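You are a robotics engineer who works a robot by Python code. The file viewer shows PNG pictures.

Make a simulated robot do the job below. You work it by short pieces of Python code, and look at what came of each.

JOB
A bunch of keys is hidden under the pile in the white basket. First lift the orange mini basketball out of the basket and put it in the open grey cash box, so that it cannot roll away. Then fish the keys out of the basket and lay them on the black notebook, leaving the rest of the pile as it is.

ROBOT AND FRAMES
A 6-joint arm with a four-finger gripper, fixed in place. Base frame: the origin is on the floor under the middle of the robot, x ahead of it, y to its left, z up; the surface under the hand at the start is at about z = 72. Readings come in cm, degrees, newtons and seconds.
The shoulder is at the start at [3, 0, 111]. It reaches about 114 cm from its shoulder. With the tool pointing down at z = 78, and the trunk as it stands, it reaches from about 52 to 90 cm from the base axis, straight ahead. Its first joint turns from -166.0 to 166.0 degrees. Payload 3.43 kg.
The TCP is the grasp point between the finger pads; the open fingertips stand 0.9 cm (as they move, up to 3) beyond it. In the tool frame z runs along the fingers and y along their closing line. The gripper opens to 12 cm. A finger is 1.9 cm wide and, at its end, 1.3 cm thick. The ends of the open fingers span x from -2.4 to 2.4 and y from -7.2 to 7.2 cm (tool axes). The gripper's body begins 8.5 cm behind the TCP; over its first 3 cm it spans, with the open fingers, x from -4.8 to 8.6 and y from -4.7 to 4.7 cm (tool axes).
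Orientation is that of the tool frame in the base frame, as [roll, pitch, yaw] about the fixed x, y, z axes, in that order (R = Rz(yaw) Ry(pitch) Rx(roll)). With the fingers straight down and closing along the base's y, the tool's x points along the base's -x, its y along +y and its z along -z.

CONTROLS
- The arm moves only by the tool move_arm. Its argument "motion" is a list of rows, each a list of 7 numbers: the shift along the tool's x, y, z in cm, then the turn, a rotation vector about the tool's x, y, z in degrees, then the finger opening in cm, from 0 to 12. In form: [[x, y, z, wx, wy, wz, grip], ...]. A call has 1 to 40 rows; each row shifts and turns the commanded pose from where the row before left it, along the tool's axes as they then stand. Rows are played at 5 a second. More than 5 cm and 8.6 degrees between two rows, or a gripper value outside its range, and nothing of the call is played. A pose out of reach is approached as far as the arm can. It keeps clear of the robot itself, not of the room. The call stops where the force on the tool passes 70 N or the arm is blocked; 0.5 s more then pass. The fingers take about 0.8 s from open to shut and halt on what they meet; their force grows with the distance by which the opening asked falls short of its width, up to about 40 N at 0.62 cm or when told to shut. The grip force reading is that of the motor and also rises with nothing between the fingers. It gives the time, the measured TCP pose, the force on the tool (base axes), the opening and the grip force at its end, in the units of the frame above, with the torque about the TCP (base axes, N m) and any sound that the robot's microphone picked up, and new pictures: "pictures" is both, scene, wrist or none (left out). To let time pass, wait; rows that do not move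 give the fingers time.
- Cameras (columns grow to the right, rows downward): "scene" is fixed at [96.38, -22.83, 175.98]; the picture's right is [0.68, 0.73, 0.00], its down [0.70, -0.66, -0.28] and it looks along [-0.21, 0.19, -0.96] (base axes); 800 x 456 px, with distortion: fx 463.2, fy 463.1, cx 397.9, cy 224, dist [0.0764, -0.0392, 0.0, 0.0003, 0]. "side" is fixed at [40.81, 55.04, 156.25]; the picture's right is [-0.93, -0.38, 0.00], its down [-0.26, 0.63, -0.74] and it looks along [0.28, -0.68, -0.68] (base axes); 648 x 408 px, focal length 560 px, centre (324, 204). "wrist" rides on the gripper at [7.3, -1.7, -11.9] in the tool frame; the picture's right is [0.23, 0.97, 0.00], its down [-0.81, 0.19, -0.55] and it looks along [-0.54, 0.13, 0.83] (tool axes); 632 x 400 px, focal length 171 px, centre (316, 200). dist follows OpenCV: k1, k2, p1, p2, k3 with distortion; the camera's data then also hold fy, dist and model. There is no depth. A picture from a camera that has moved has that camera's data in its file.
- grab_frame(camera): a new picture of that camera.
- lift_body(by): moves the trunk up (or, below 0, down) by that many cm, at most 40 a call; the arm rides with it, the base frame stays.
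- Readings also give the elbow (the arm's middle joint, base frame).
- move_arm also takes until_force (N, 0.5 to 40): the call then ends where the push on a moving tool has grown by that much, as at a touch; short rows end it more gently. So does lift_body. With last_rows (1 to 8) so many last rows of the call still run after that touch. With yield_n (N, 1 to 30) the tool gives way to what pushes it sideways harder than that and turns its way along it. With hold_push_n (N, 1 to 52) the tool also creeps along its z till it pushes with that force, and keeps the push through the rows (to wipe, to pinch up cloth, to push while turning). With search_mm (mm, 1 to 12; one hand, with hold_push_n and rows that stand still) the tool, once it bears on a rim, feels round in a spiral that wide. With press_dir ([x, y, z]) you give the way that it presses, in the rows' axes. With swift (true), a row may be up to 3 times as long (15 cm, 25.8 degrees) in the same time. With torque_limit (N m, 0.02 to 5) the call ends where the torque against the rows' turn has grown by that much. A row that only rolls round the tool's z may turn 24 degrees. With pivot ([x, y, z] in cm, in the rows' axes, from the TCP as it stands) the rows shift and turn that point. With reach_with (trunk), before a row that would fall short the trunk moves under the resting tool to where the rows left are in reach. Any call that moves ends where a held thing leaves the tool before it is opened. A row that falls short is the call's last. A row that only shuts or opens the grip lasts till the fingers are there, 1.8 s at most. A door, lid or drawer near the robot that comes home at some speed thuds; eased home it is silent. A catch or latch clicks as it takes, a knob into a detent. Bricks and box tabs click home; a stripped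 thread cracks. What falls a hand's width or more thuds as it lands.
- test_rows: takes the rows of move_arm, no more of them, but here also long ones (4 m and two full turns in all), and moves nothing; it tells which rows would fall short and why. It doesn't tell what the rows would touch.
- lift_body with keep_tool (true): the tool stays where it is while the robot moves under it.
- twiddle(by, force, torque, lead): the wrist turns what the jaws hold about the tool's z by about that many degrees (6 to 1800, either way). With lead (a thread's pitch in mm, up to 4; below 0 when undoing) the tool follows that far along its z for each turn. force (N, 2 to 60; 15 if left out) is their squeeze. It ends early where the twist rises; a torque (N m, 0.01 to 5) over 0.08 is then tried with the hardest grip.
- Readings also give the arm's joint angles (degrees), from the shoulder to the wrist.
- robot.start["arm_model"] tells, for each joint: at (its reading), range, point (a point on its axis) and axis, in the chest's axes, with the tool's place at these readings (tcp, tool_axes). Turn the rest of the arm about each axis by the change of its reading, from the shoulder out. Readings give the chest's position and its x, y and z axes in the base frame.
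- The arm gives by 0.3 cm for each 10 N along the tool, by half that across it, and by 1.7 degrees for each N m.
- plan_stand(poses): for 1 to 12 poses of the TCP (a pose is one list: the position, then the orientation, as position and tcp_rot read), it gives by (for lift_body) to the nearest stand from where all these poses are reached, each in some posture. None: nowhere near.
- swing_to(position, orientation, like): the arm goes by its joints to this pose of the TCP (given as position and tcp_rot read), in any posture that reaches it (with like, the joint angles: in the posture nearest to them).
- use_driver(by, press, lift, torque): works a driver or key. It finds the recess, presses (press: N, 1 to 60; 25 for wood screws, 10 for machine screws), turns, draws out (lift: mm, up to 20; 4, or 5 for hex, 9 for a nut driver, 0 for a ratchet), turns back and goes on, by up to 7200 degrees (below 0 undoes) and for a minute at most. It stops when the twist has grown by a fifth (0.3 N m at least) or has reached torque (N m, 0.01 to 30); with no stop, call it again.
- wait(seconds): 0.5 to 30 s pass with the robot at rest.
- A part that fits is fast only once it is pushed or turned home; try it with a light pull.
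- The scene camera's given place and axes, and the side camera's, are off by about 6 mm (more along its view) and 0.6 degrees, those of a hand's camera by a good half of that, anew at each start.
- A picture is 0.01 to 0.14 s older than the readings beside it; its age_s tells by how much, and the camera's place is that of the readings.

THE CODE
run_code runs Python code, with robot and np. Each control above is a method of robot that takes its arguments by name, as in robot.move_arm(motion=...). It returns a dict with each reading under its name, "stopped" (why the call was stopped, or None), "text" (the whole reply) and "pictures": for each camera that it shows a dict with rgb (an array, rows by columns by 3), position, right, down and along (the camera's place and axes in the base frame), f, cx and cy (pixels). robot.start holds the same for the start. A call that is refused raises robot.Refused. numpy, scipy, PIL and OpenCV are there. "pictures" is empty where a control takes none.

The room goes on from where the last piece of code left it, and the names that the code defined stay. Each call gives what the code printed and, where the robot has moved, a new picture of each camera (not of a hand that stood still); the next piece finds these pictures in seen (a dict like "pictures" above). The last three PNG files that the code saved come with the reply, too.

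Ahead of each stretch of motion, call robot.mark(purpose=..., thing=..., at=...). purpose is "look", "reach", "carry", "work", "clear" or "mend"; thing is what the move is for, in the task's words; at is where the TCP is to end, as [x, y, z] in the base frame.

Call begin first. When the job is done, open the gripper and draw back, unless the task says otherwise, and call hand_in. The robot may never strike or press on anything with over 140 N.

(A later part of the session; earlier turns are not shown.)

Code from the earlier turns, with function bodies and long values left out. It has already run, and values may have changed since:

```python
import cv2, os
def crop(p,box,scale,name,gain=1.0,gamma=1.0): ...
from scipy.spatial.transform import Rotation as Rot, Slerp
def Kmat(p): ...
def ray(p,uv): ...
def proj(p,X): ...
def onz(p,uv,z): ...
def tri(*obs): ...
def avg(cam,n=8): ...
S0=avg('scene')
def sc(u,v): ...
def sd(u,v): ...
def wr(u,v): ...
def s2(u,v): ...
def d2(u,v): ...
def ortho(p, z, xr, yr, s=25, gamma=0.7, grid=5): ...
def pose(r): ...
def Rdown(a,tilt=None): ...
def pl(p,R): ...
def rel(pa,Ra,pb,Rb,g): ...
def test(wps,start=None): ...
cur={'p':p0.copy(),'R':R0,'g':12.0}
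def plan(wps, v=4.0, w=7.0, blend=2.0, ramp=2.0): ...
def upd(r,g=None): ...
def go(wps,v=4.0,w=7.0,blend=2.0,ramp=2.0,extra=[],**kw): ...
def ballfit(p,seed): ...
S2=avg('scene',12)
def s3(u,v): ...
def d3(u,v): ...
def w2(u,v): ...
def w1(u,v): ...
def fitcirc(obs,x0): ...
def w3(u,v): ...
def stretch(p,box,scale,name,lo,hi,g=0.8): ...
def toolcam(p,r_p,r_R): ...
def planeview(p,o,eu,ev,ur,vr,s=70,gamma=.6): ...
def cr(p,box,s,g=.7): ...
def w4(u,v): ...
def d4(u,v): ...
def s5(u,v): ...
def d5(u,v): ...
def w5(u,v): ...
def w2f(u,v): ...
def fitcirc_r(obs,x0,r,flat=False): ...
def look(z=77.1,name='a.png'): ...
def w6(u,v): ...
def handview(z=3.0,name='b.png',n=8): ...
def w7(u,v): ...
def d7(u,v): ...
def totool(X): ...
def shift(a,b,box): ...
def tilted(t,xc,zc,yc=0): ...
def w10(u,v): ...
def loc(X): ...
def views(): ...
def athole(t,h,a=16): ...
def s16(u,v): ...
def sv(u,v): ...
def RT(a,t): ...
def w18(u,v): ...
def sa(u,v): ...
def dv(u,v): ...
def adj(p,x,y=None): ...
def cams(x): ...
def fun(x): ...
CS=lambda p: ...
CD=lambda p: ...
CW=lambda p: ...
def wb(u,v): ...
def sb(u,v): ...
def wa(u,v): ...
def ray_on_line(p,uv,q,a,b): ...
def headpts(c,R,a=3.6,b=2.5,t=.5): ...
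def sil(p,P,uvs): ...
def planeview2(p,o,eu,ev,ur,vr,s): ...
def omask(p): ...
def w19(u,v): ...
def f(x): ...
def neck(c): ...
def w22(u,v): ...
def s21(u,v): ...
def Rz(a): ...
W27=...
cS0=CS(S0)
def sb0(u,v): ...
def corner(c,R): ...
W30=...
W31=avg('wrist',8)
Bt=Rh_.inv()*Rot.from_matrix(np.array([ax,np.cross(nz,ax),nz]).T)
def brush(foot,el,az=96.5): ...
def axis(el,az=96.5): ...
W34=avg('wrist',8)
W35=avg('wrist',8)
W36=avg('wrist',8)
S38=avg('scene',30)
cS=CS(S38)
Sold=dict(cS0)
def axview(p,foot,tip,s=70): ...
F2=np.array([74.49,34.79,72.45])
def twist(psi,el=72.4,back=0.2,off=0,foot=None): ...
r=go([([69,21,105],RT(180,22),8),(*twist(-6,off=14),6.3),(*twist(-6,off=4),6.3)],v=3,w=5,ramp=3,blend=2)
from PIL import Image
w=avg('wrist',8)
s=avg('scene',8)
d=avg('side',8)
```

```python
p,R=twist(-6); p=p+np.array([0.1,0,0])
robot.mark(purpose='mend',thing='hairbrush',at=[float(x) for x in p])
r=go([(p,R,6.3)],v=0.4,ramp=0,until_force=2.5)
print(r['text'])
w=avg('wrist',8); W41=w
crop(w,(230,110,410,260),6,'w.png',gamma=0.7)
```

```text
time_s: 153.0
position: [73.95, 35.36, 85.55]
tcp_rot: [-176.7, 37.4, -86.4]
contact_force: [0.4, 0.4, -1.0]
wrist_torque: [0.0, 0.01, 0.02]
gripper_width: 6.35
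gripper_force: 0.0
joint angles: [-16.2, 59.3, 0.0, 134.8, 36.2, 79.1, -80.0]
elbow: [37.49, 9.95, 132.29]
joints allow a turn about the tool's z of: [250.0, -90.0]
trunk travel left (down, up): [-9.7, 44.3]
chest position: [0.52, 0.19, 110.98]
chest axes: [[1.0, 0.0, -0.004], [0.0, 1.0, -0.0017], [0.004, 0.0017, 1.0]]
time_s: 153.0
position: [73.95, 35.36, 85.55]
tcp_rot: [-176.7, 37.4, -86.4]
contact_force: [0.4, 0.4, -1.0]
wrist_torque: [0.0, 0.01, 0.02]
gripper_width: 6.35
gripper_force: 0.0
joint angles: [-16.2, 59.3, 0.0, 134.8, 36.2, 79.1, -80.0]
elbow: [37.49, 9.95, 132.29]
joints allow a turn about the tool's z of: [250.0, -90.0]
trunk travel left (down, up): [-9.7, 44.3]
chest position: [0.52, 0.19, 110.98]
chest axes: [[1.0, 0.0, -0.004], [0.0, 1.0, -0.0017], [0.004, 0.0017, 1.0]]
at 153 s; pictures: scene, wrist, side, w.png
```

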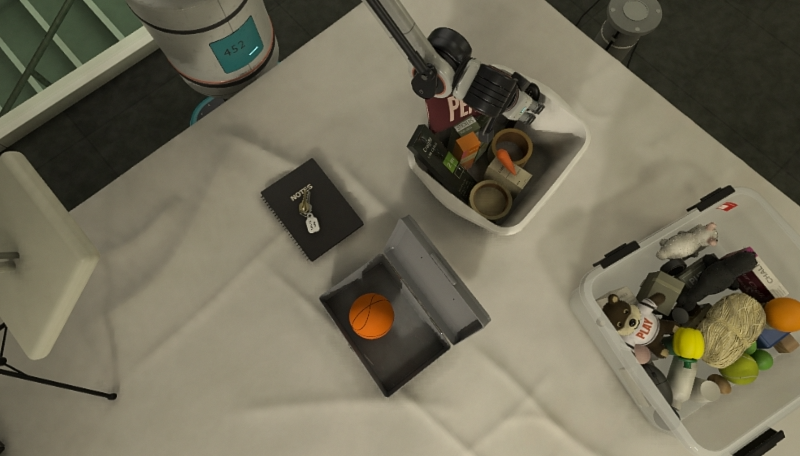

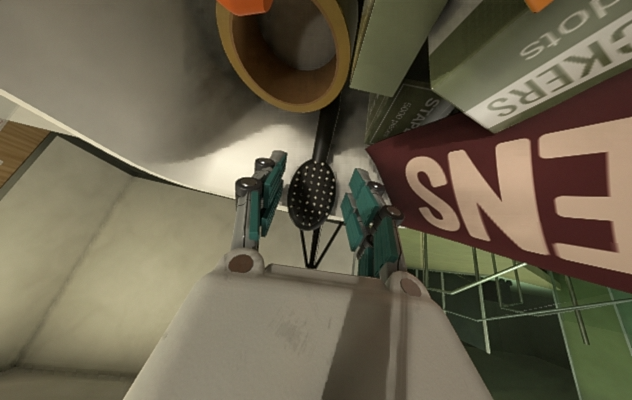

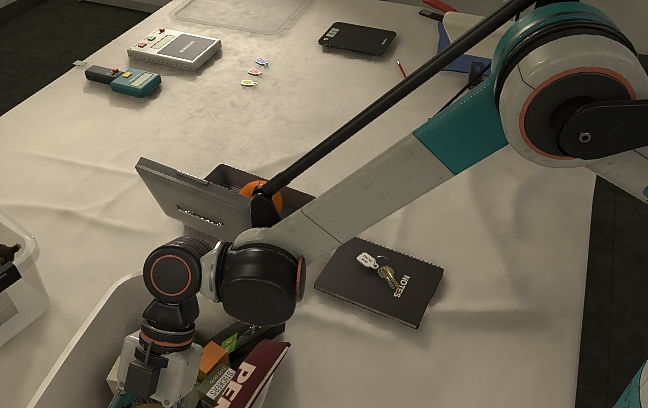

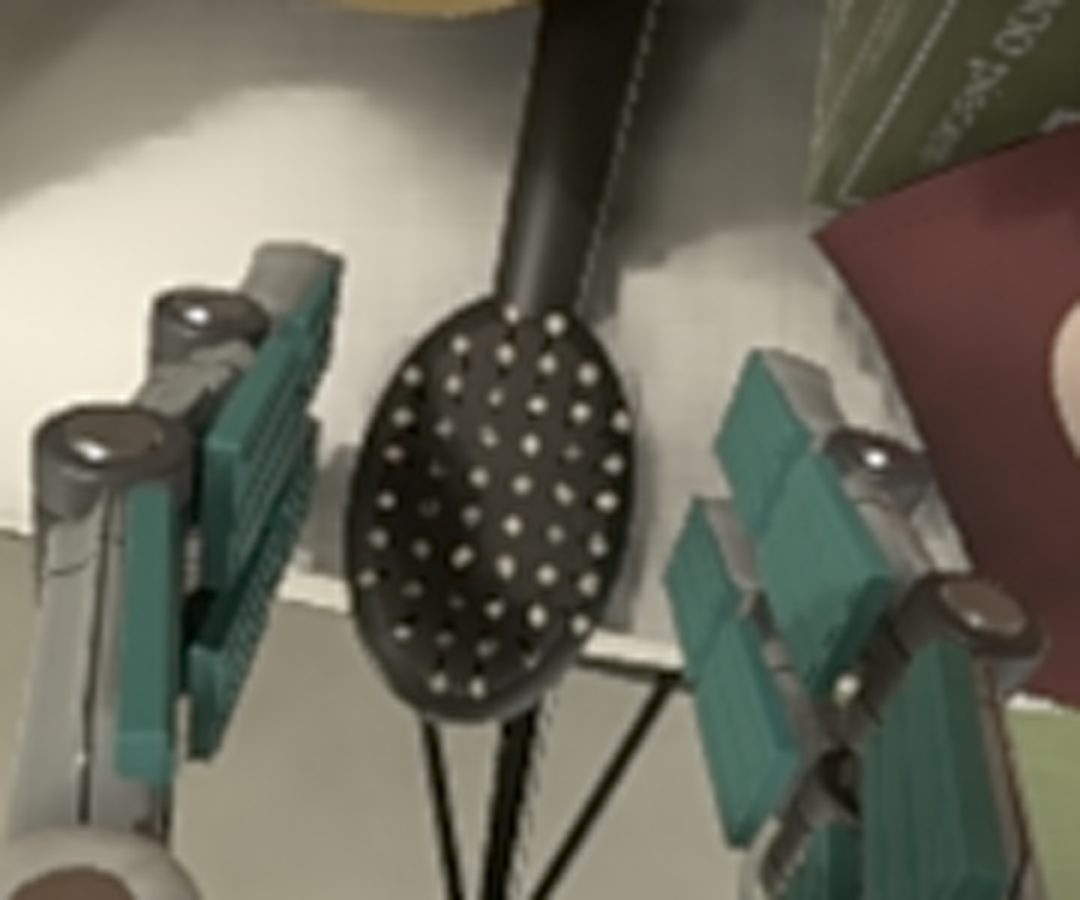

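```python
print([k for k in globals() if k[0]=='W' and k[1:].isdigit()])
ims=[]
for k in ['W34','W35','W36','W41']:
    if k in globals():
        a=np.array(globals()[k]['rgb'],np.float32)[120:260,240:400]
        ims.append(cv2.resize(((a/255)**.7*255).astype(np.uint8),None,fx=4,fy=4,interpolation=cv2.INTER_CUBIC)); print(k,globals()[k]['position'])
while len(ims)<4: ims.append(ims[-1]*0)
Image.fromarray(np.vstack([np.hstack(ims[:2]),np.hstack(ims[2:4])])).save('c.png')
```

```text
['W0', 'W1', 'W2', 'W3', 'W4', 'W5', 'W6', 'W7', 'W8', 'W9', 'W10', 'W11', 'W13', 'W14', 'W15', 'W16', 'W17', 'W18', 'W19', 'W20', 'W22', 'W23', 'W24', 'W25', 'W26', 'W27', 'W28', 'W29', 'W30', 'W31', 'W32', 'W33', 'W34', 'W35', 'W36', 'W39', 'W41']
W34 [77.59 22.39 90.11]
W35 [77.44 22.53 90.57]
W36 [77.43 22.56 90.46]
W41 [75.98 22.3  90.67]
at 153 s; pictures: c.png
```

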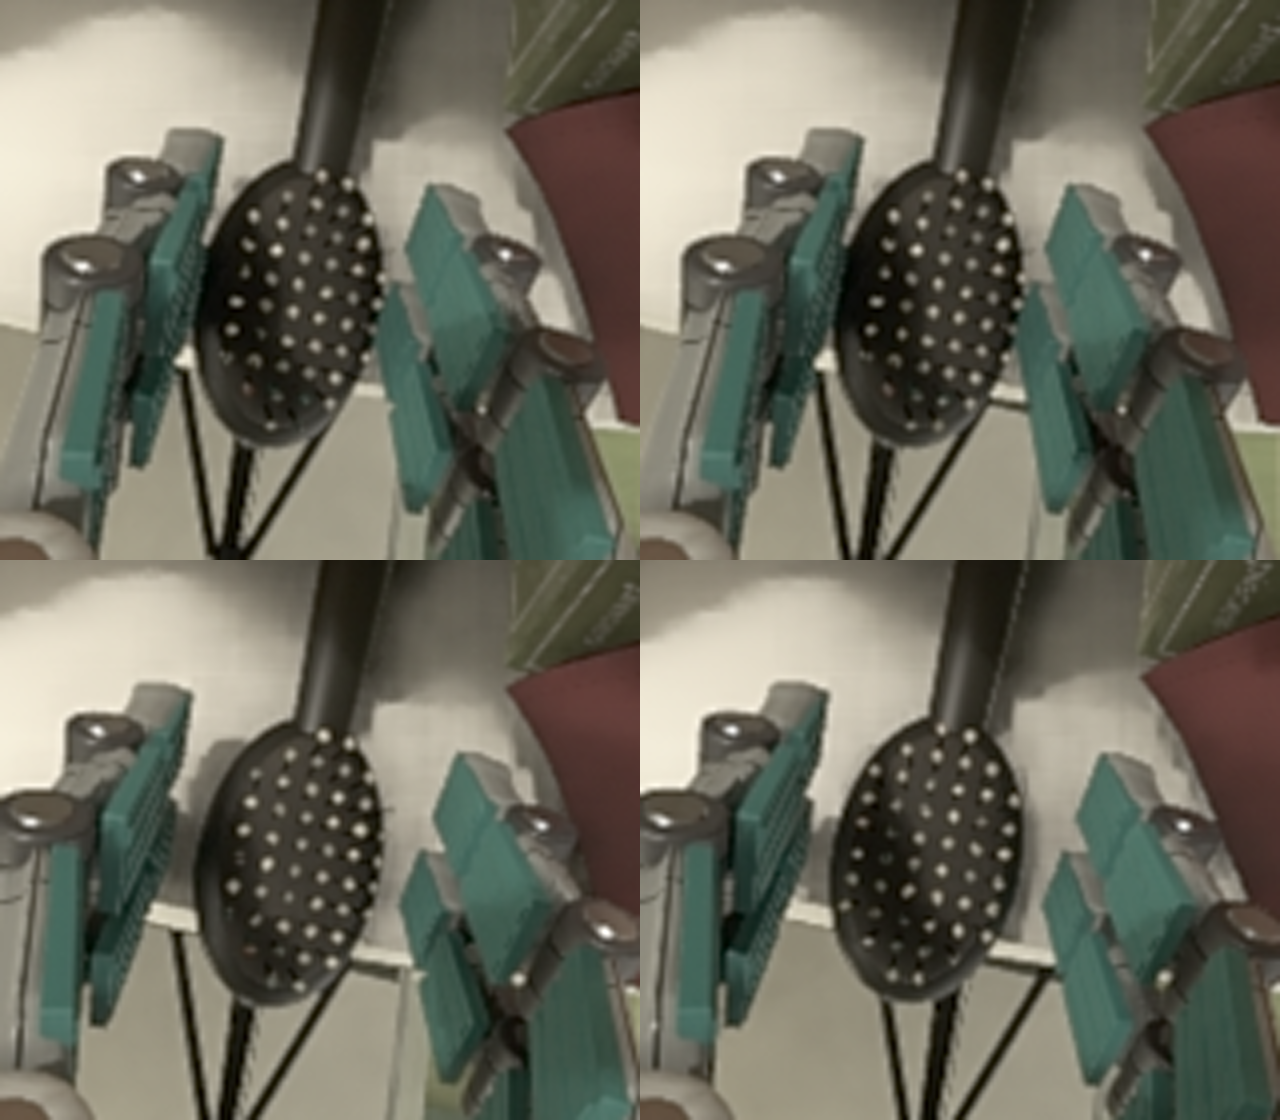

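```python
r=robot.move_arm(motion=[[0,0,0,0,0,0,5.2],[0,0,0,0,0,0,4.4],[0,0,0,0,0,0,4.4]]); upd(r,4.4)
W42=avg('wrist',8)
def quad(ks,name='c.png',box=(240,120,400,260),s=4):
    ims=[]
    for k in ks:
        a=np.array(k['rgb'],np.float32)[box[1]:box[3],box[0]:box[2]]
        ims.append(cv2.resize(((np.clip(a,0,255)/255)**.7*255).astype(np.uint8),None,fx=s,fy=s,interpolation=cv2.INTER_CUBIC))
    while len(ims)%2: ims.append(ims[-1]*0)
    Image.fromarray(np.vstack([np.hstack(ims[i:i+2]) for i in range(0,len(ims),2)])).save(name)
quad([W34,W35,W41,W42])
```

```text
time_s: 154.2
position: [73.76, 35.24, 85.6]
tcp_rot: [-176.6, 37.5, -86.1]
contact_force: [0.2, -0.7, -0.1]
mean force: [0.21, -0.68, -0.18]
wrist_torque: [-0.02, 0.02, -0.04]
gripper_width: 4.86
gripper_force: 23.0
joint angles: [-16.1, 59.2, 0.0, 135.0, 36.4, 79.0, -80.2]
elbow: [37.35, 10.22, 132.55]
joints allow a turn about the tool's z of: [250.0, -90.0]
trunk travel left (down, up): [-9.7, 44.3]
chest position: [0.52, 0.19, 110.98]
chest axes: [[1.0, 0.0, -0.004], [0.0, 1.0, -0.0017], [0.004, 0.0017, 1.0]]
at 154 s; pictures: scene, wrist, side, c.png
```

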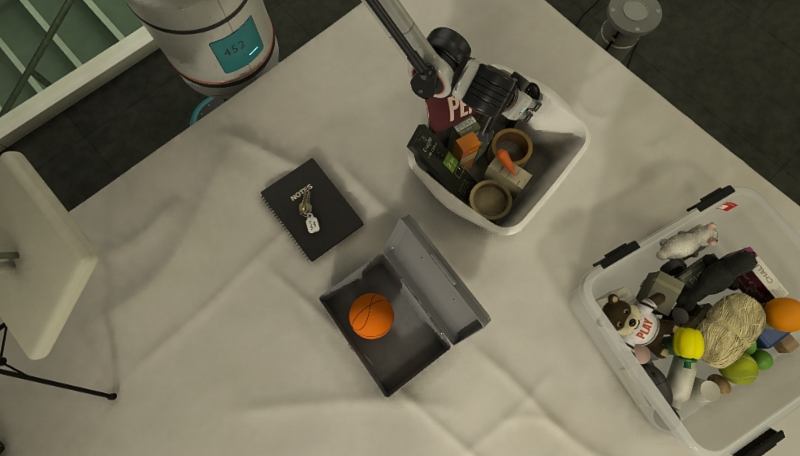

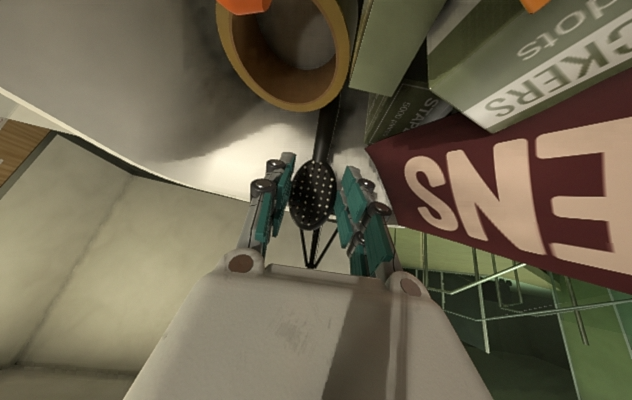

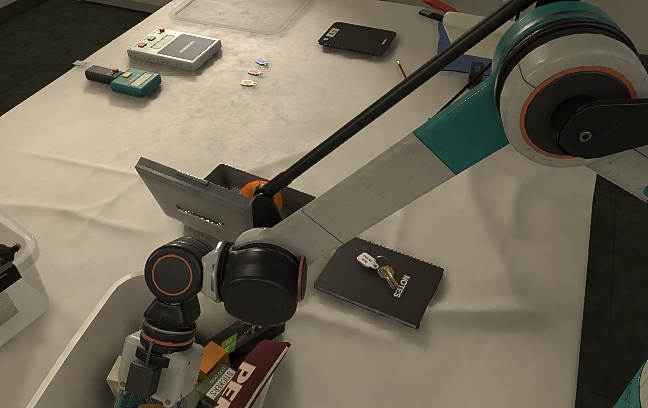

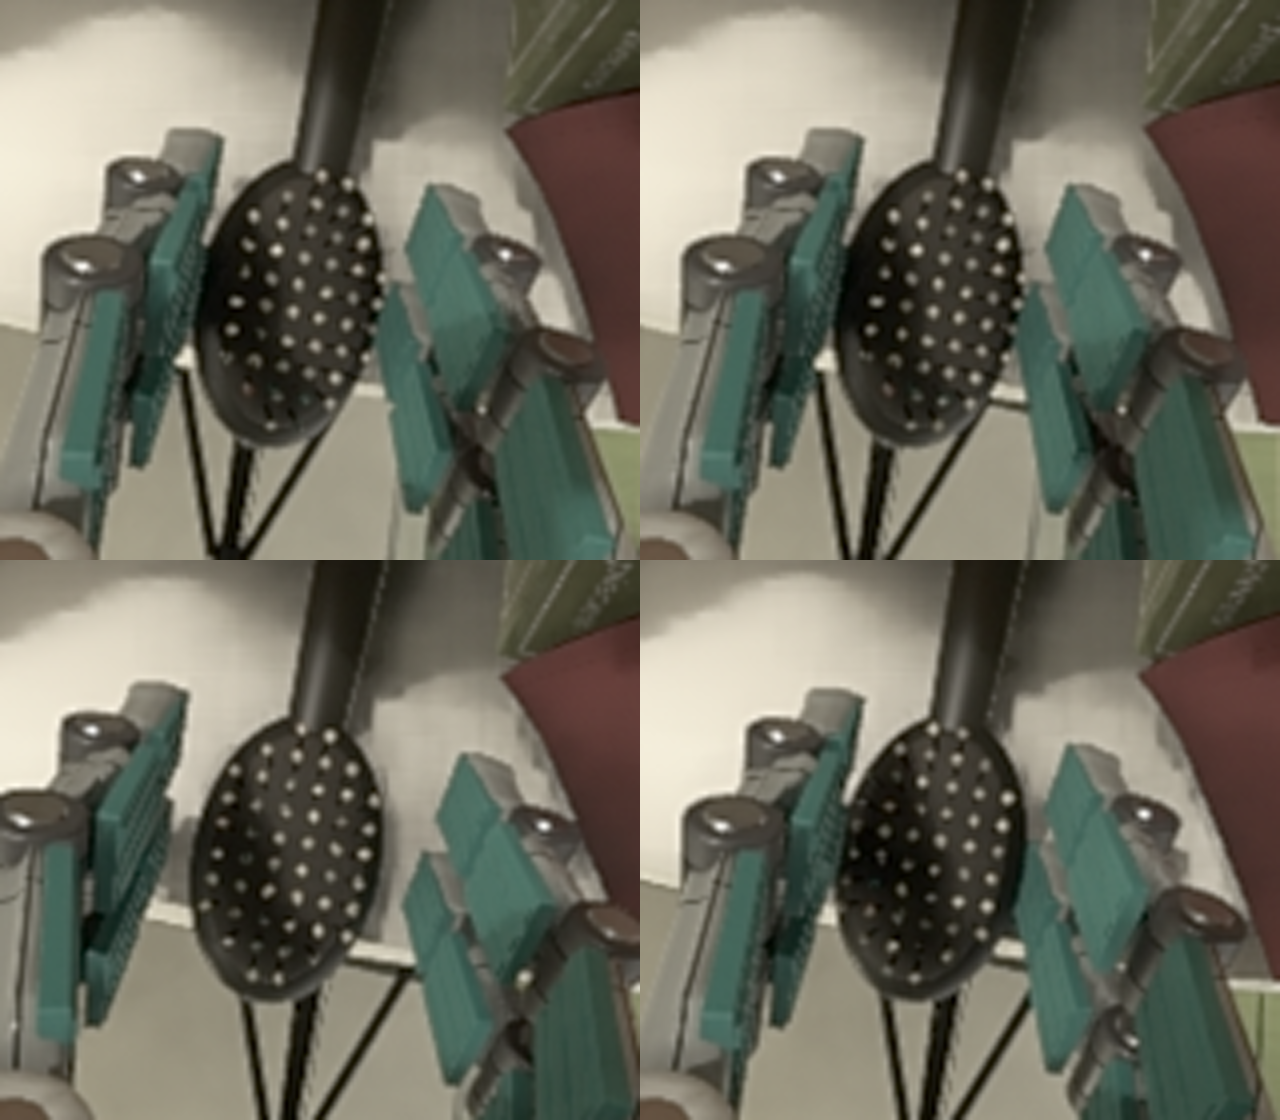

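```python
for psi,el in [(-6,72.4),(0,72.4),(8,72.4),(8,73.5),(12,73),(17,73),(17,75)]:
    p,R=twist(psi,el)
    print(psi,el,[np.round(p+R.apply([-2.4,y,2.7]),1).tolist() for y in (-4.3,-3.7,-2.45,2.45,3.7)])
crop(W42,(150,80,480,280),4,'w.png',gamma=0.8)
```

```text
-6 72.4 [[78.1, 38.9, 85.0], [77.5, 38.9, 85.0], [76.2, 38.9, 84.9], [71.4, 38.7, 84.7], [70.1, 38.7, 84.6]]
0 72.4 [[78.0, 39.4, 84.9], [77.5, 39.3, 84.9], [76.2, 39.1, 84.9], [71.4, 38.5, 84.8], [70.1, 38.3, 84.7]]
8 72.4 [[77.9, 39.9, 84.7], [77.3, 39.7, 84.7], [76.1, 39.4, 84.8], [71.4, 38.1, 84.9], [70.2, 37.8, 84.9]]
8 73.5 [[78.0, 39.7, 84.8], [77.4, 39.5, 84.8], [76.2, 39.2, 84.8], [71.4, 37.9, 84.9], [70.2, 37.6, 85.0]]
12 73 [[77.8, 40.0, 84.7], [77.3, 39.8, 84.7], [76.1, 39.4, 84.8], [71.5, 37.8, 85.0], [70.3, 37.4, 85.0]]
17 73 [[77.7, 40.3, 84.6], [77.2, 40.1, 84.6], [76.0, 39.6, 84.7], [71.5, 37.6, 85.0], [70.4, 37.1, 85.1]]
17 75 [[77.8, 39.9, 84.7], [77.2, 39.7, 84.8], [76.1, 39.2, 84.9], [71.6, 37.2, 85.1], [70.5, 36.7, 85.2]]
at 154 s; pictures: w.png
```

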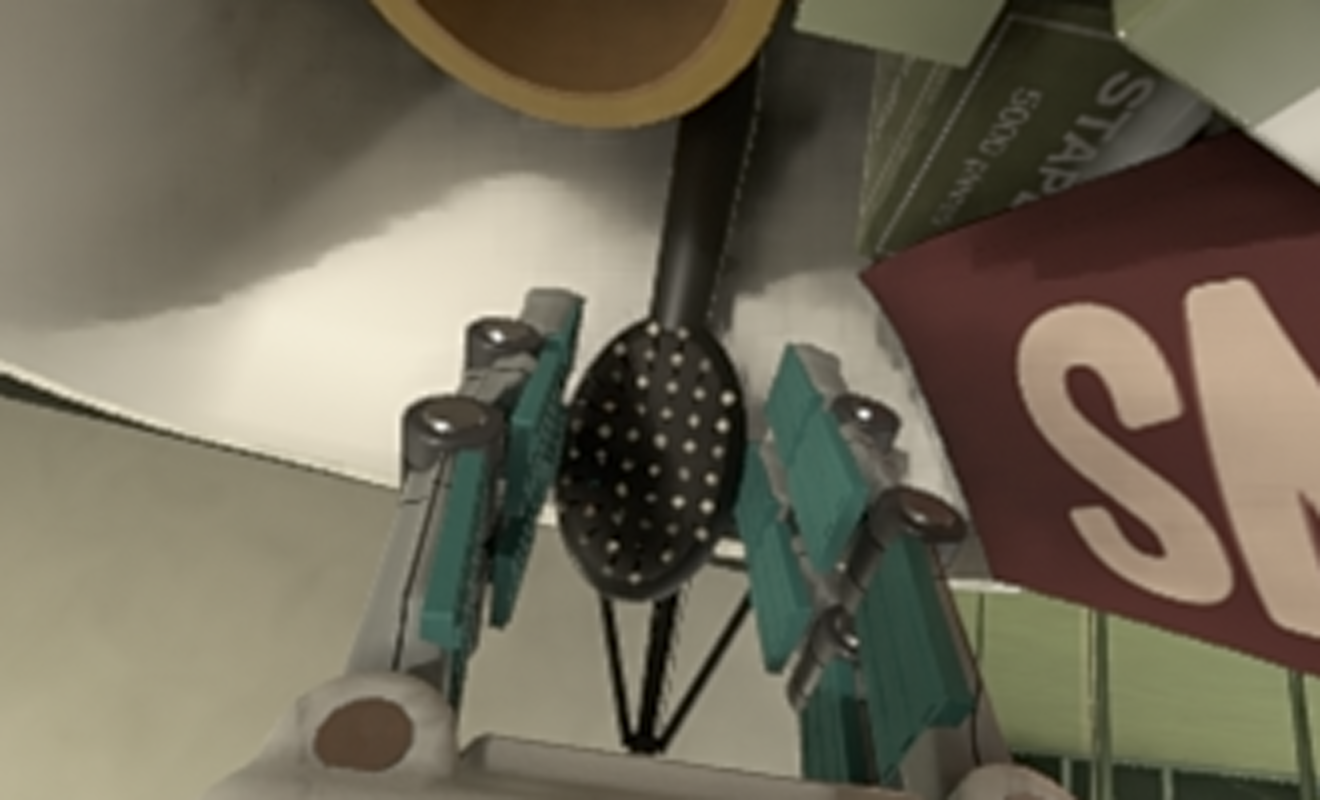

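```python
p,R=twist(11,73.7)
robot.mark(purpose='mend',thing='hairbrush',at=[float(x) for x in p])
print(cur['p'])
r=go([(*twist(-2,73.7),4.4),(p,R,4.4)],v=0.4,w=2.5,blend=0.2,ramp=0,until_force=3)
W43=avg('wrist',8)
quad([W42,W43],box=(220,100,420,280))
```

```text
[73.76 35.24 85.6 ]
time_s: 155.3
position: [74.3, 35.2, 85.48]
tcp_rot: [-177.8, 38.0, -83.8]
contact_force: [0.7, 1.1, 0.7]
wrist_torque: [-0.02, 0.02, -0.01]
gripper_width: 4.86
gripper_force: 23.2
joint angles: [-15.6, 60.7, 0.0, 133.2, 37.4, 81.9, -82.6]
elbow: [38.17, 9.85, 131.2]
joints allow a turn about the tool's z of: [250.0, -90.0]
trunk travel left (down, up): [-9.7, 44.3]
chest position: [0.54, 0.2, 110.98]
chest axes: [[1.0, 0.0, -0.0041], [0.0, 1.0, -0.0018], [0.0041, 0.0018, 1.0]]
stopped in row 3: the force on the tool changed by as much as was asked; the commanded pose now lies on the row's line, as far along as the tool got
at 155 s; pictures: scene, wrist, side, c.png
```

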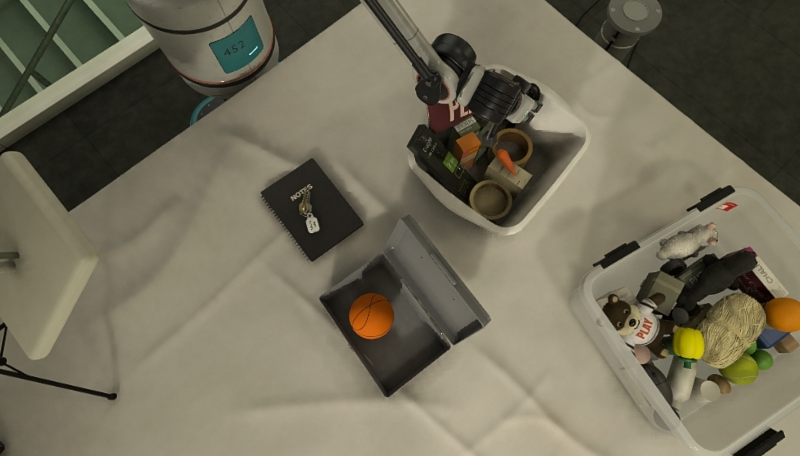

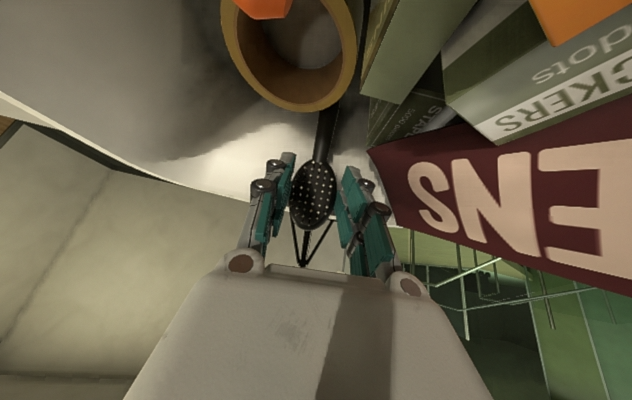

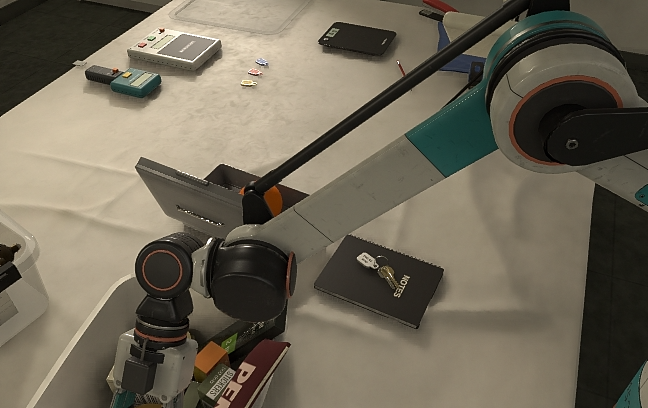

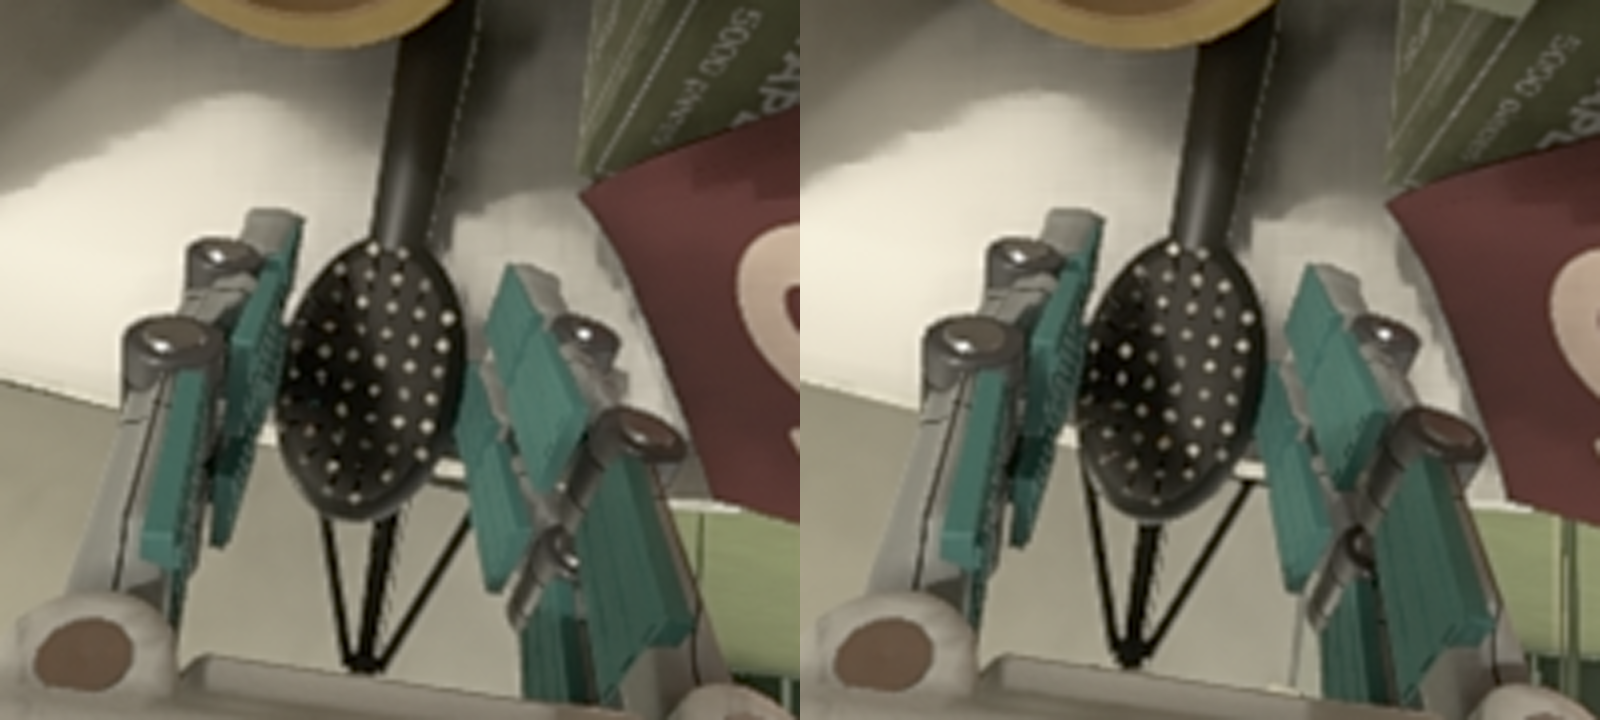

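```python
up=np.array([0,0,0.3])
p1,R1=twist(1,73.7);p,R=twist(11,73.7)
robot.mark(purpose='mend',thing='hairbrush',at=[float(x) for x in p])
r=go([(p1+up,R1,4.4),(p+up*0.7,R,4.4)],v=0.4,w=2.5,blend=0.2,ramp=0,until_force=4)
W44=avg('wrist',8)
quad([W43,W44],box=(220,100,420,280)); print(p,R.as_euler('xyz',degrees=True))
```

```text
time_s: 157.0
position: [74.82, 34.99, 85.78]
tcp_rot: [177.2, 39.0, -74.1]
contact_force: [-0.5, 1.2, -0.3]
wrist_torque: [-0.04, -0.01, 0.02]
gripper_width: 4.86
gripper_force: 23.3
joint angles: [-14.9, 66.7, 0.0, 125.7, 39.1, 93.2, -90.9]
elbow: [39.95, 9.79, 127.61]
joints allow a turn about the tool's z of: [260.0, -80.0]
trunk travel left (down, up): [-9.7, 44.3]
chest position: [0.56, 0.2, 110.98]
chest axes: [[1.0, 0.0, -0.0043], [0.0, 1.0, -0.0018], [0.0043, 0.0018, 1.0]]
[74.92 35.09 85.49] [177.41  38.97 -73.65]
at 157 s; pictures: scene, wrist, side, c.png
```

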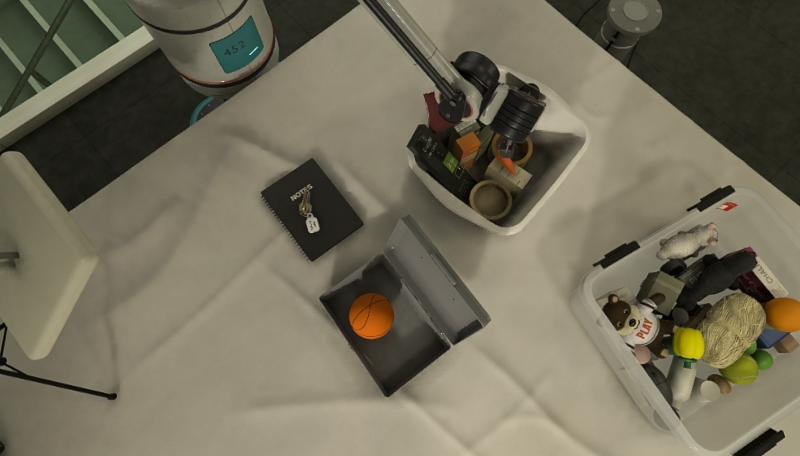

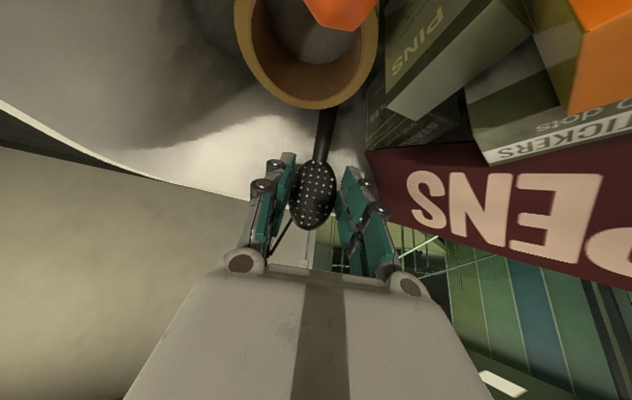

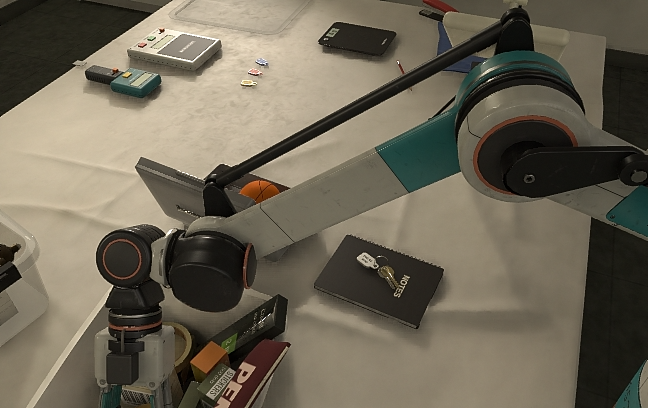

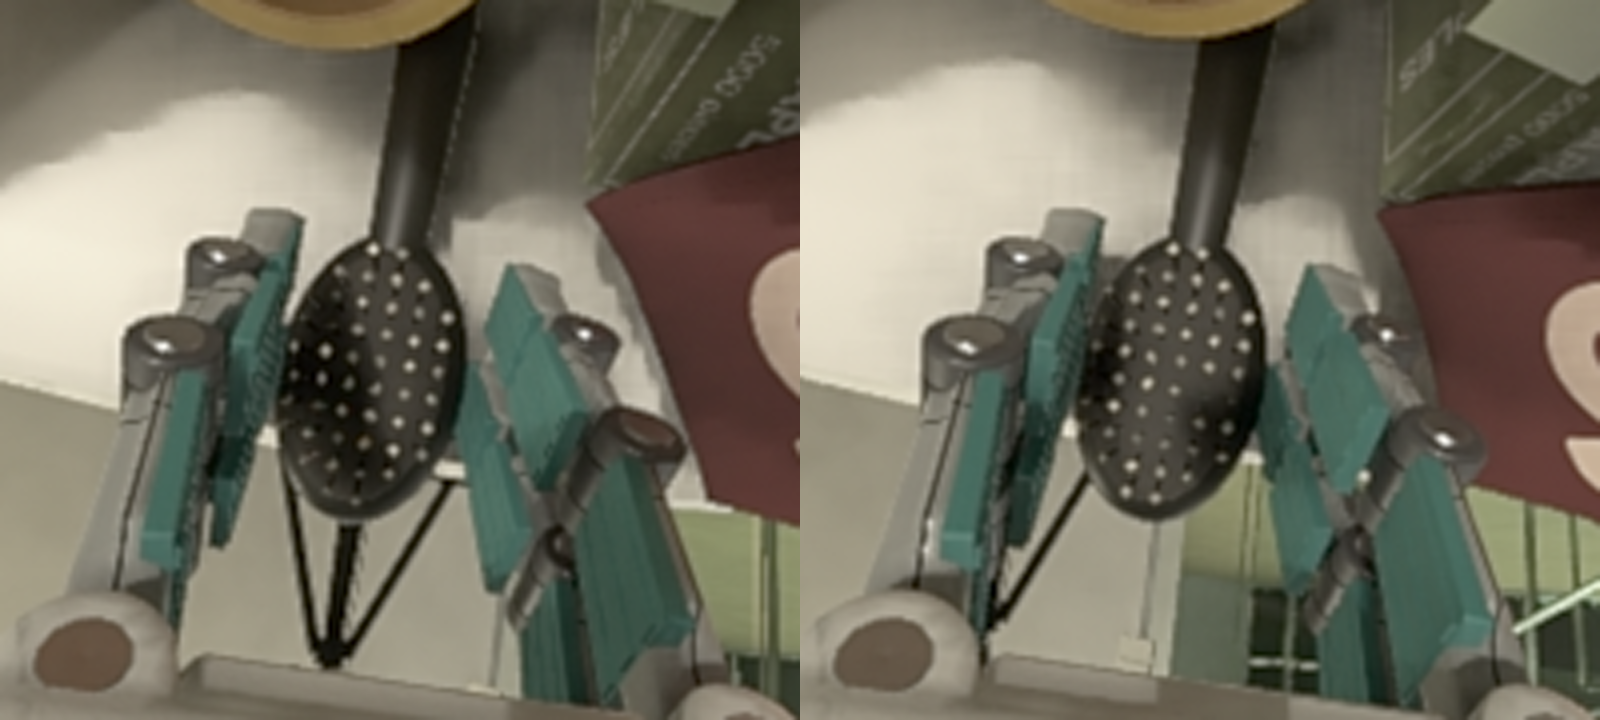

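```python
p,R=twist(11,73.1)
robot.mark(purpose='mend',thing='hairbrush',at=[float(x) for x in p])
r=go([(p+[0,0,0.02],R,4.4)],v=0.1,w=1,ramp=0,until_force=2.5)
W45=avg('wrist',8)
quad([W44,W45],box=(220,100,420,280)); print(p,R.as_euler('xyz',degrees=True))
```

```text
time_s: 158.5
position: [75.06, 35.03, 85.7]
tcp_rot: [177.4, 38.6, -73.6]
contact_force: [-0.8, -0.7, -0.7]
wrist_torque: [-0.01, -0.01, -0.01]
gripper_width: 4.86
gripper_force: 22.9
joint angles: [-15.1, 67.1, 0.0, 125.4, 38.6, 93.3, -91.3]
elbow: [40.1, 10.02, 127.37]
joints allow a turn about the tool's z of: [260.0, -80.0]
trunk travel left (down, up): [-9.7, 44.3]
chest position: [0.56, 0.19, 110.98]
chest axes: [[1.0, 0.0, -0.0043], [0.0, 1.0, -0.0017], [0.0043, 0.0017, 1.0]]
stopped in row 4: the force on the tool changed by as much as was asked; the commanded pose now lies on the row's line, as far along as the tool got
[74.91 35.23 85.49] [177.29  38.37 -73.72]
at 158 s; pictures: scene, wrist, side, c.png
```

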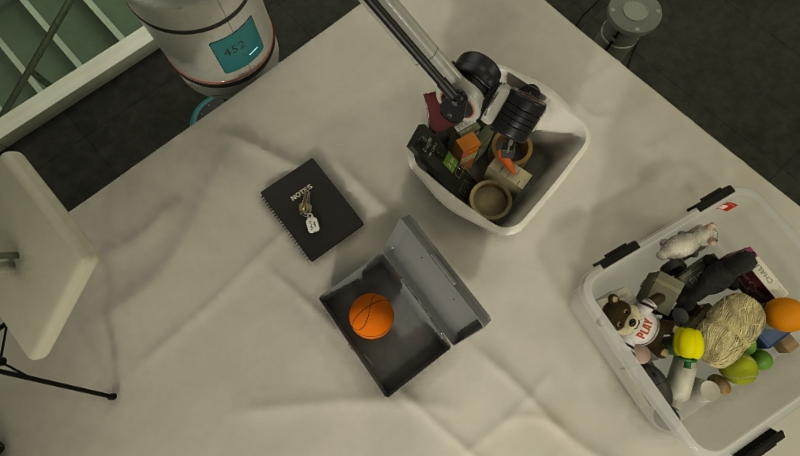

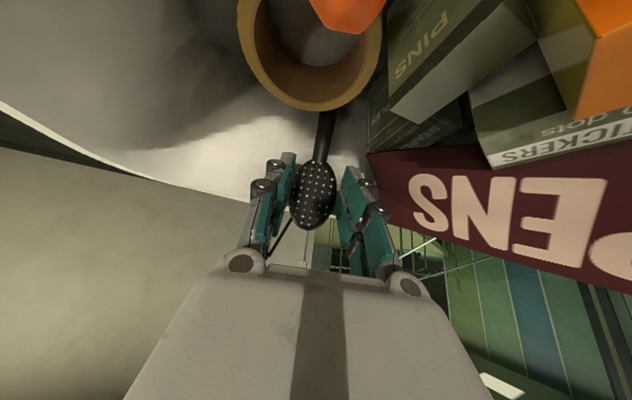

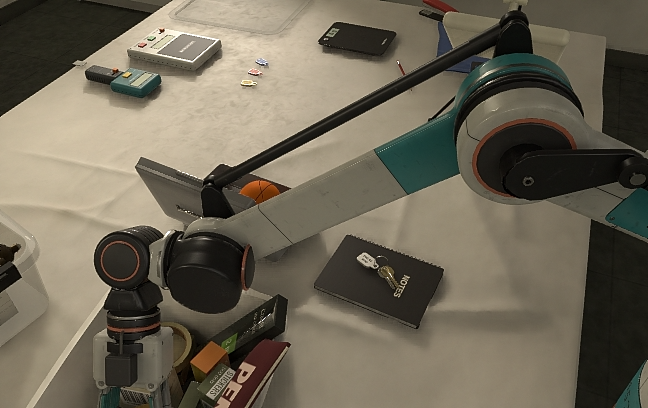

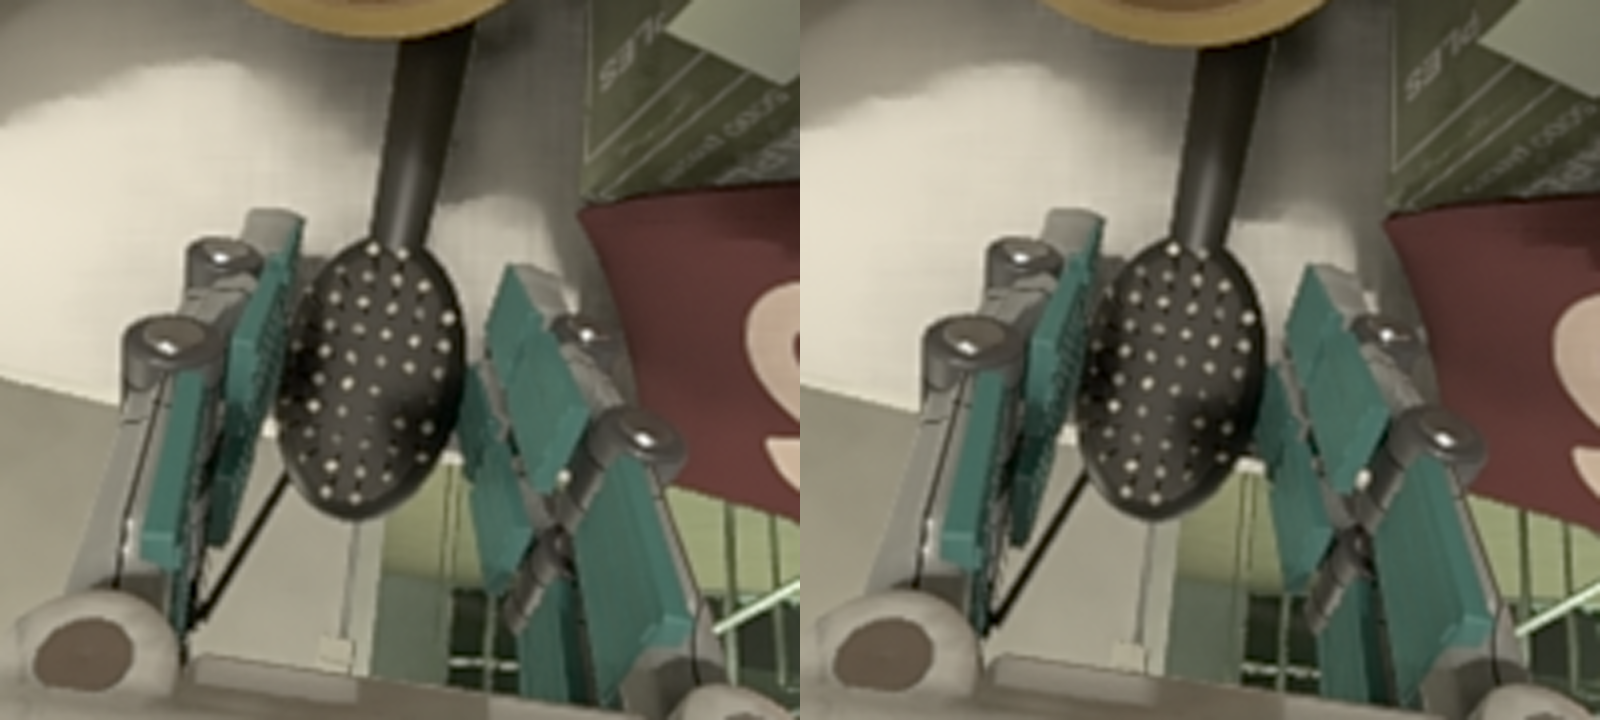

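```python
robot.mark(purpose='clear',thing='hairbrush',at=[float(x) for x in cur['p']])
r=robot.move_arm(motion=[[0,0,0,0,0,0,4.9],[0,0,0,0,0,0,5.9]]); upd(r,5.9)
W46=avg('wrist',8)
import time; time.sleep(2)
W47=avg('wrist',8)
quad([W45,W46,W47,W41],box=(220,100,420,280),s=3)
```

```text
time_s: 159.2
position: [74.88, 35.26, 85.61]
tcp_rot: [177.4, 38.7, -73.7]
contact_force: [-0.4, -0.4, -0.4]
mean force: [0.02, -0.87, -0.1]
wrist_torque: [0.0, -0.04, -0.04]
gripper_width: 5.84
gripper_force: 0.0
joint angles: [-15.2, 67.0, 0.0, 125.4, 38.5, 93.3, -91.1]
elbow: [39.8, 9.91, 127.29]
joints allow a turn about the tool's z of: [260.0, -80.0]
trunk travel left (down, up): [-9.7, 44.3]
chest position: [0.55, 0.19, 110.98]
chest axes: [[1.0, 0.0, -0.0042], [0.0, 1.0, -0.0017], [0.0042, 0.0017, 1.0]]
at 159 s; pictures: scene, wrist, side, c.png
```

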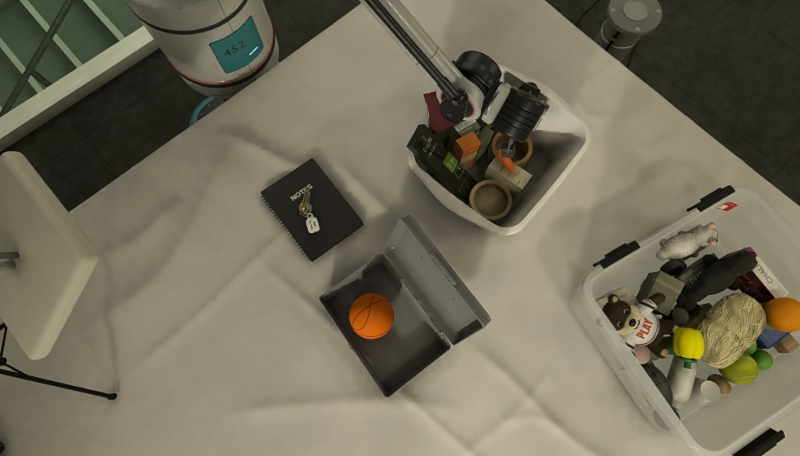

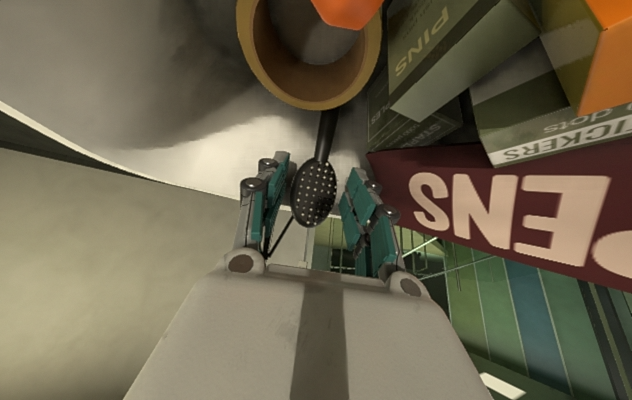

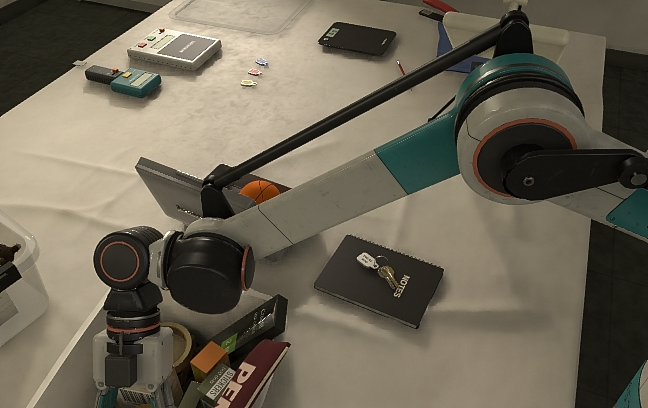

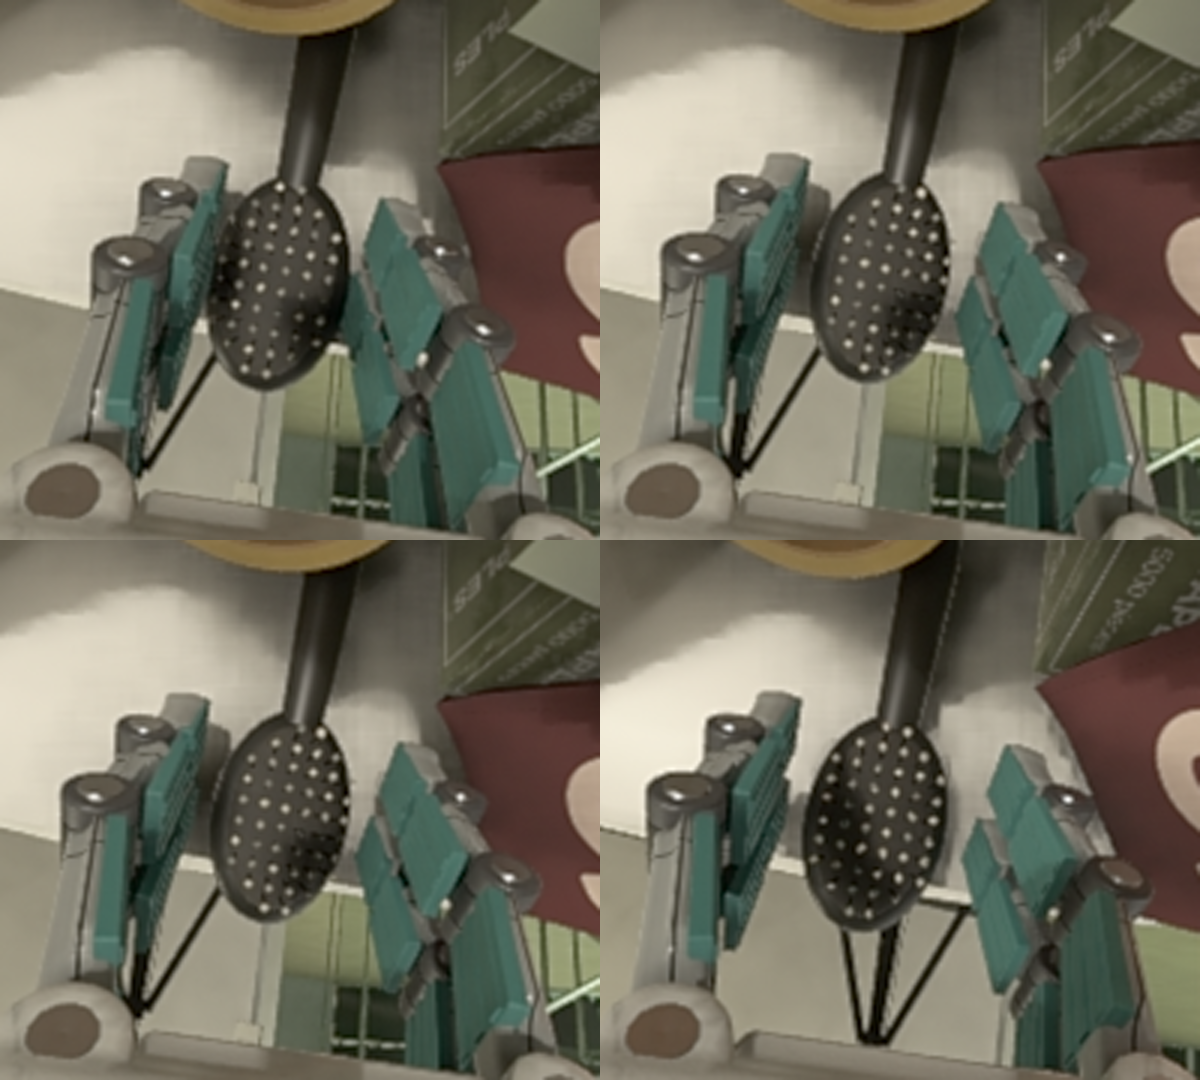

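```python
ims=[]
for k in (W36,W41,W47):
    ims.append(axview(CW(k),[74.5,34.8,72.4],[73.9,39.6,87.75],s=70)[:700])
Image.fromarray(np.hstack(ims)).save('c.png')
ims=[axview(Sold,[76.6,33.3,72.5],[75.7,38.3,87.7])[:700],axview(CS(S38),[74.5,34.8,72.4],[73.9,39.6,87.75])[:700]]
Image.fromarray(np.hstack(ims)).save('d.png')
```

```text
view [ 0.2  -0.91  0.35] lat [ 0.98  0.21 -0.03] down [ 0.05 -0.35 -0.94]
view [ 0.12 -0.93  0.36] lat [ 0.99  0.13 -0.  ] down [ 0.04 -0.36 -0.93]
view [ 0.39 -0.86  0.34] lat [ 0.92  0.38 -0.08] down [ 0.06 -0.34 -0.94]
view [ 0.18 -0.54  0.82] lat [ 0.96  0.28 -0.03] down [ 0.21 -0.8  -0.57]
view [ 0.2  -0.54  0.82] lat [ 0.96  0.28 -0.05] down [ 0.2  -0.79 -0.58]
at 159 s; pictures: c.png, d.png
```

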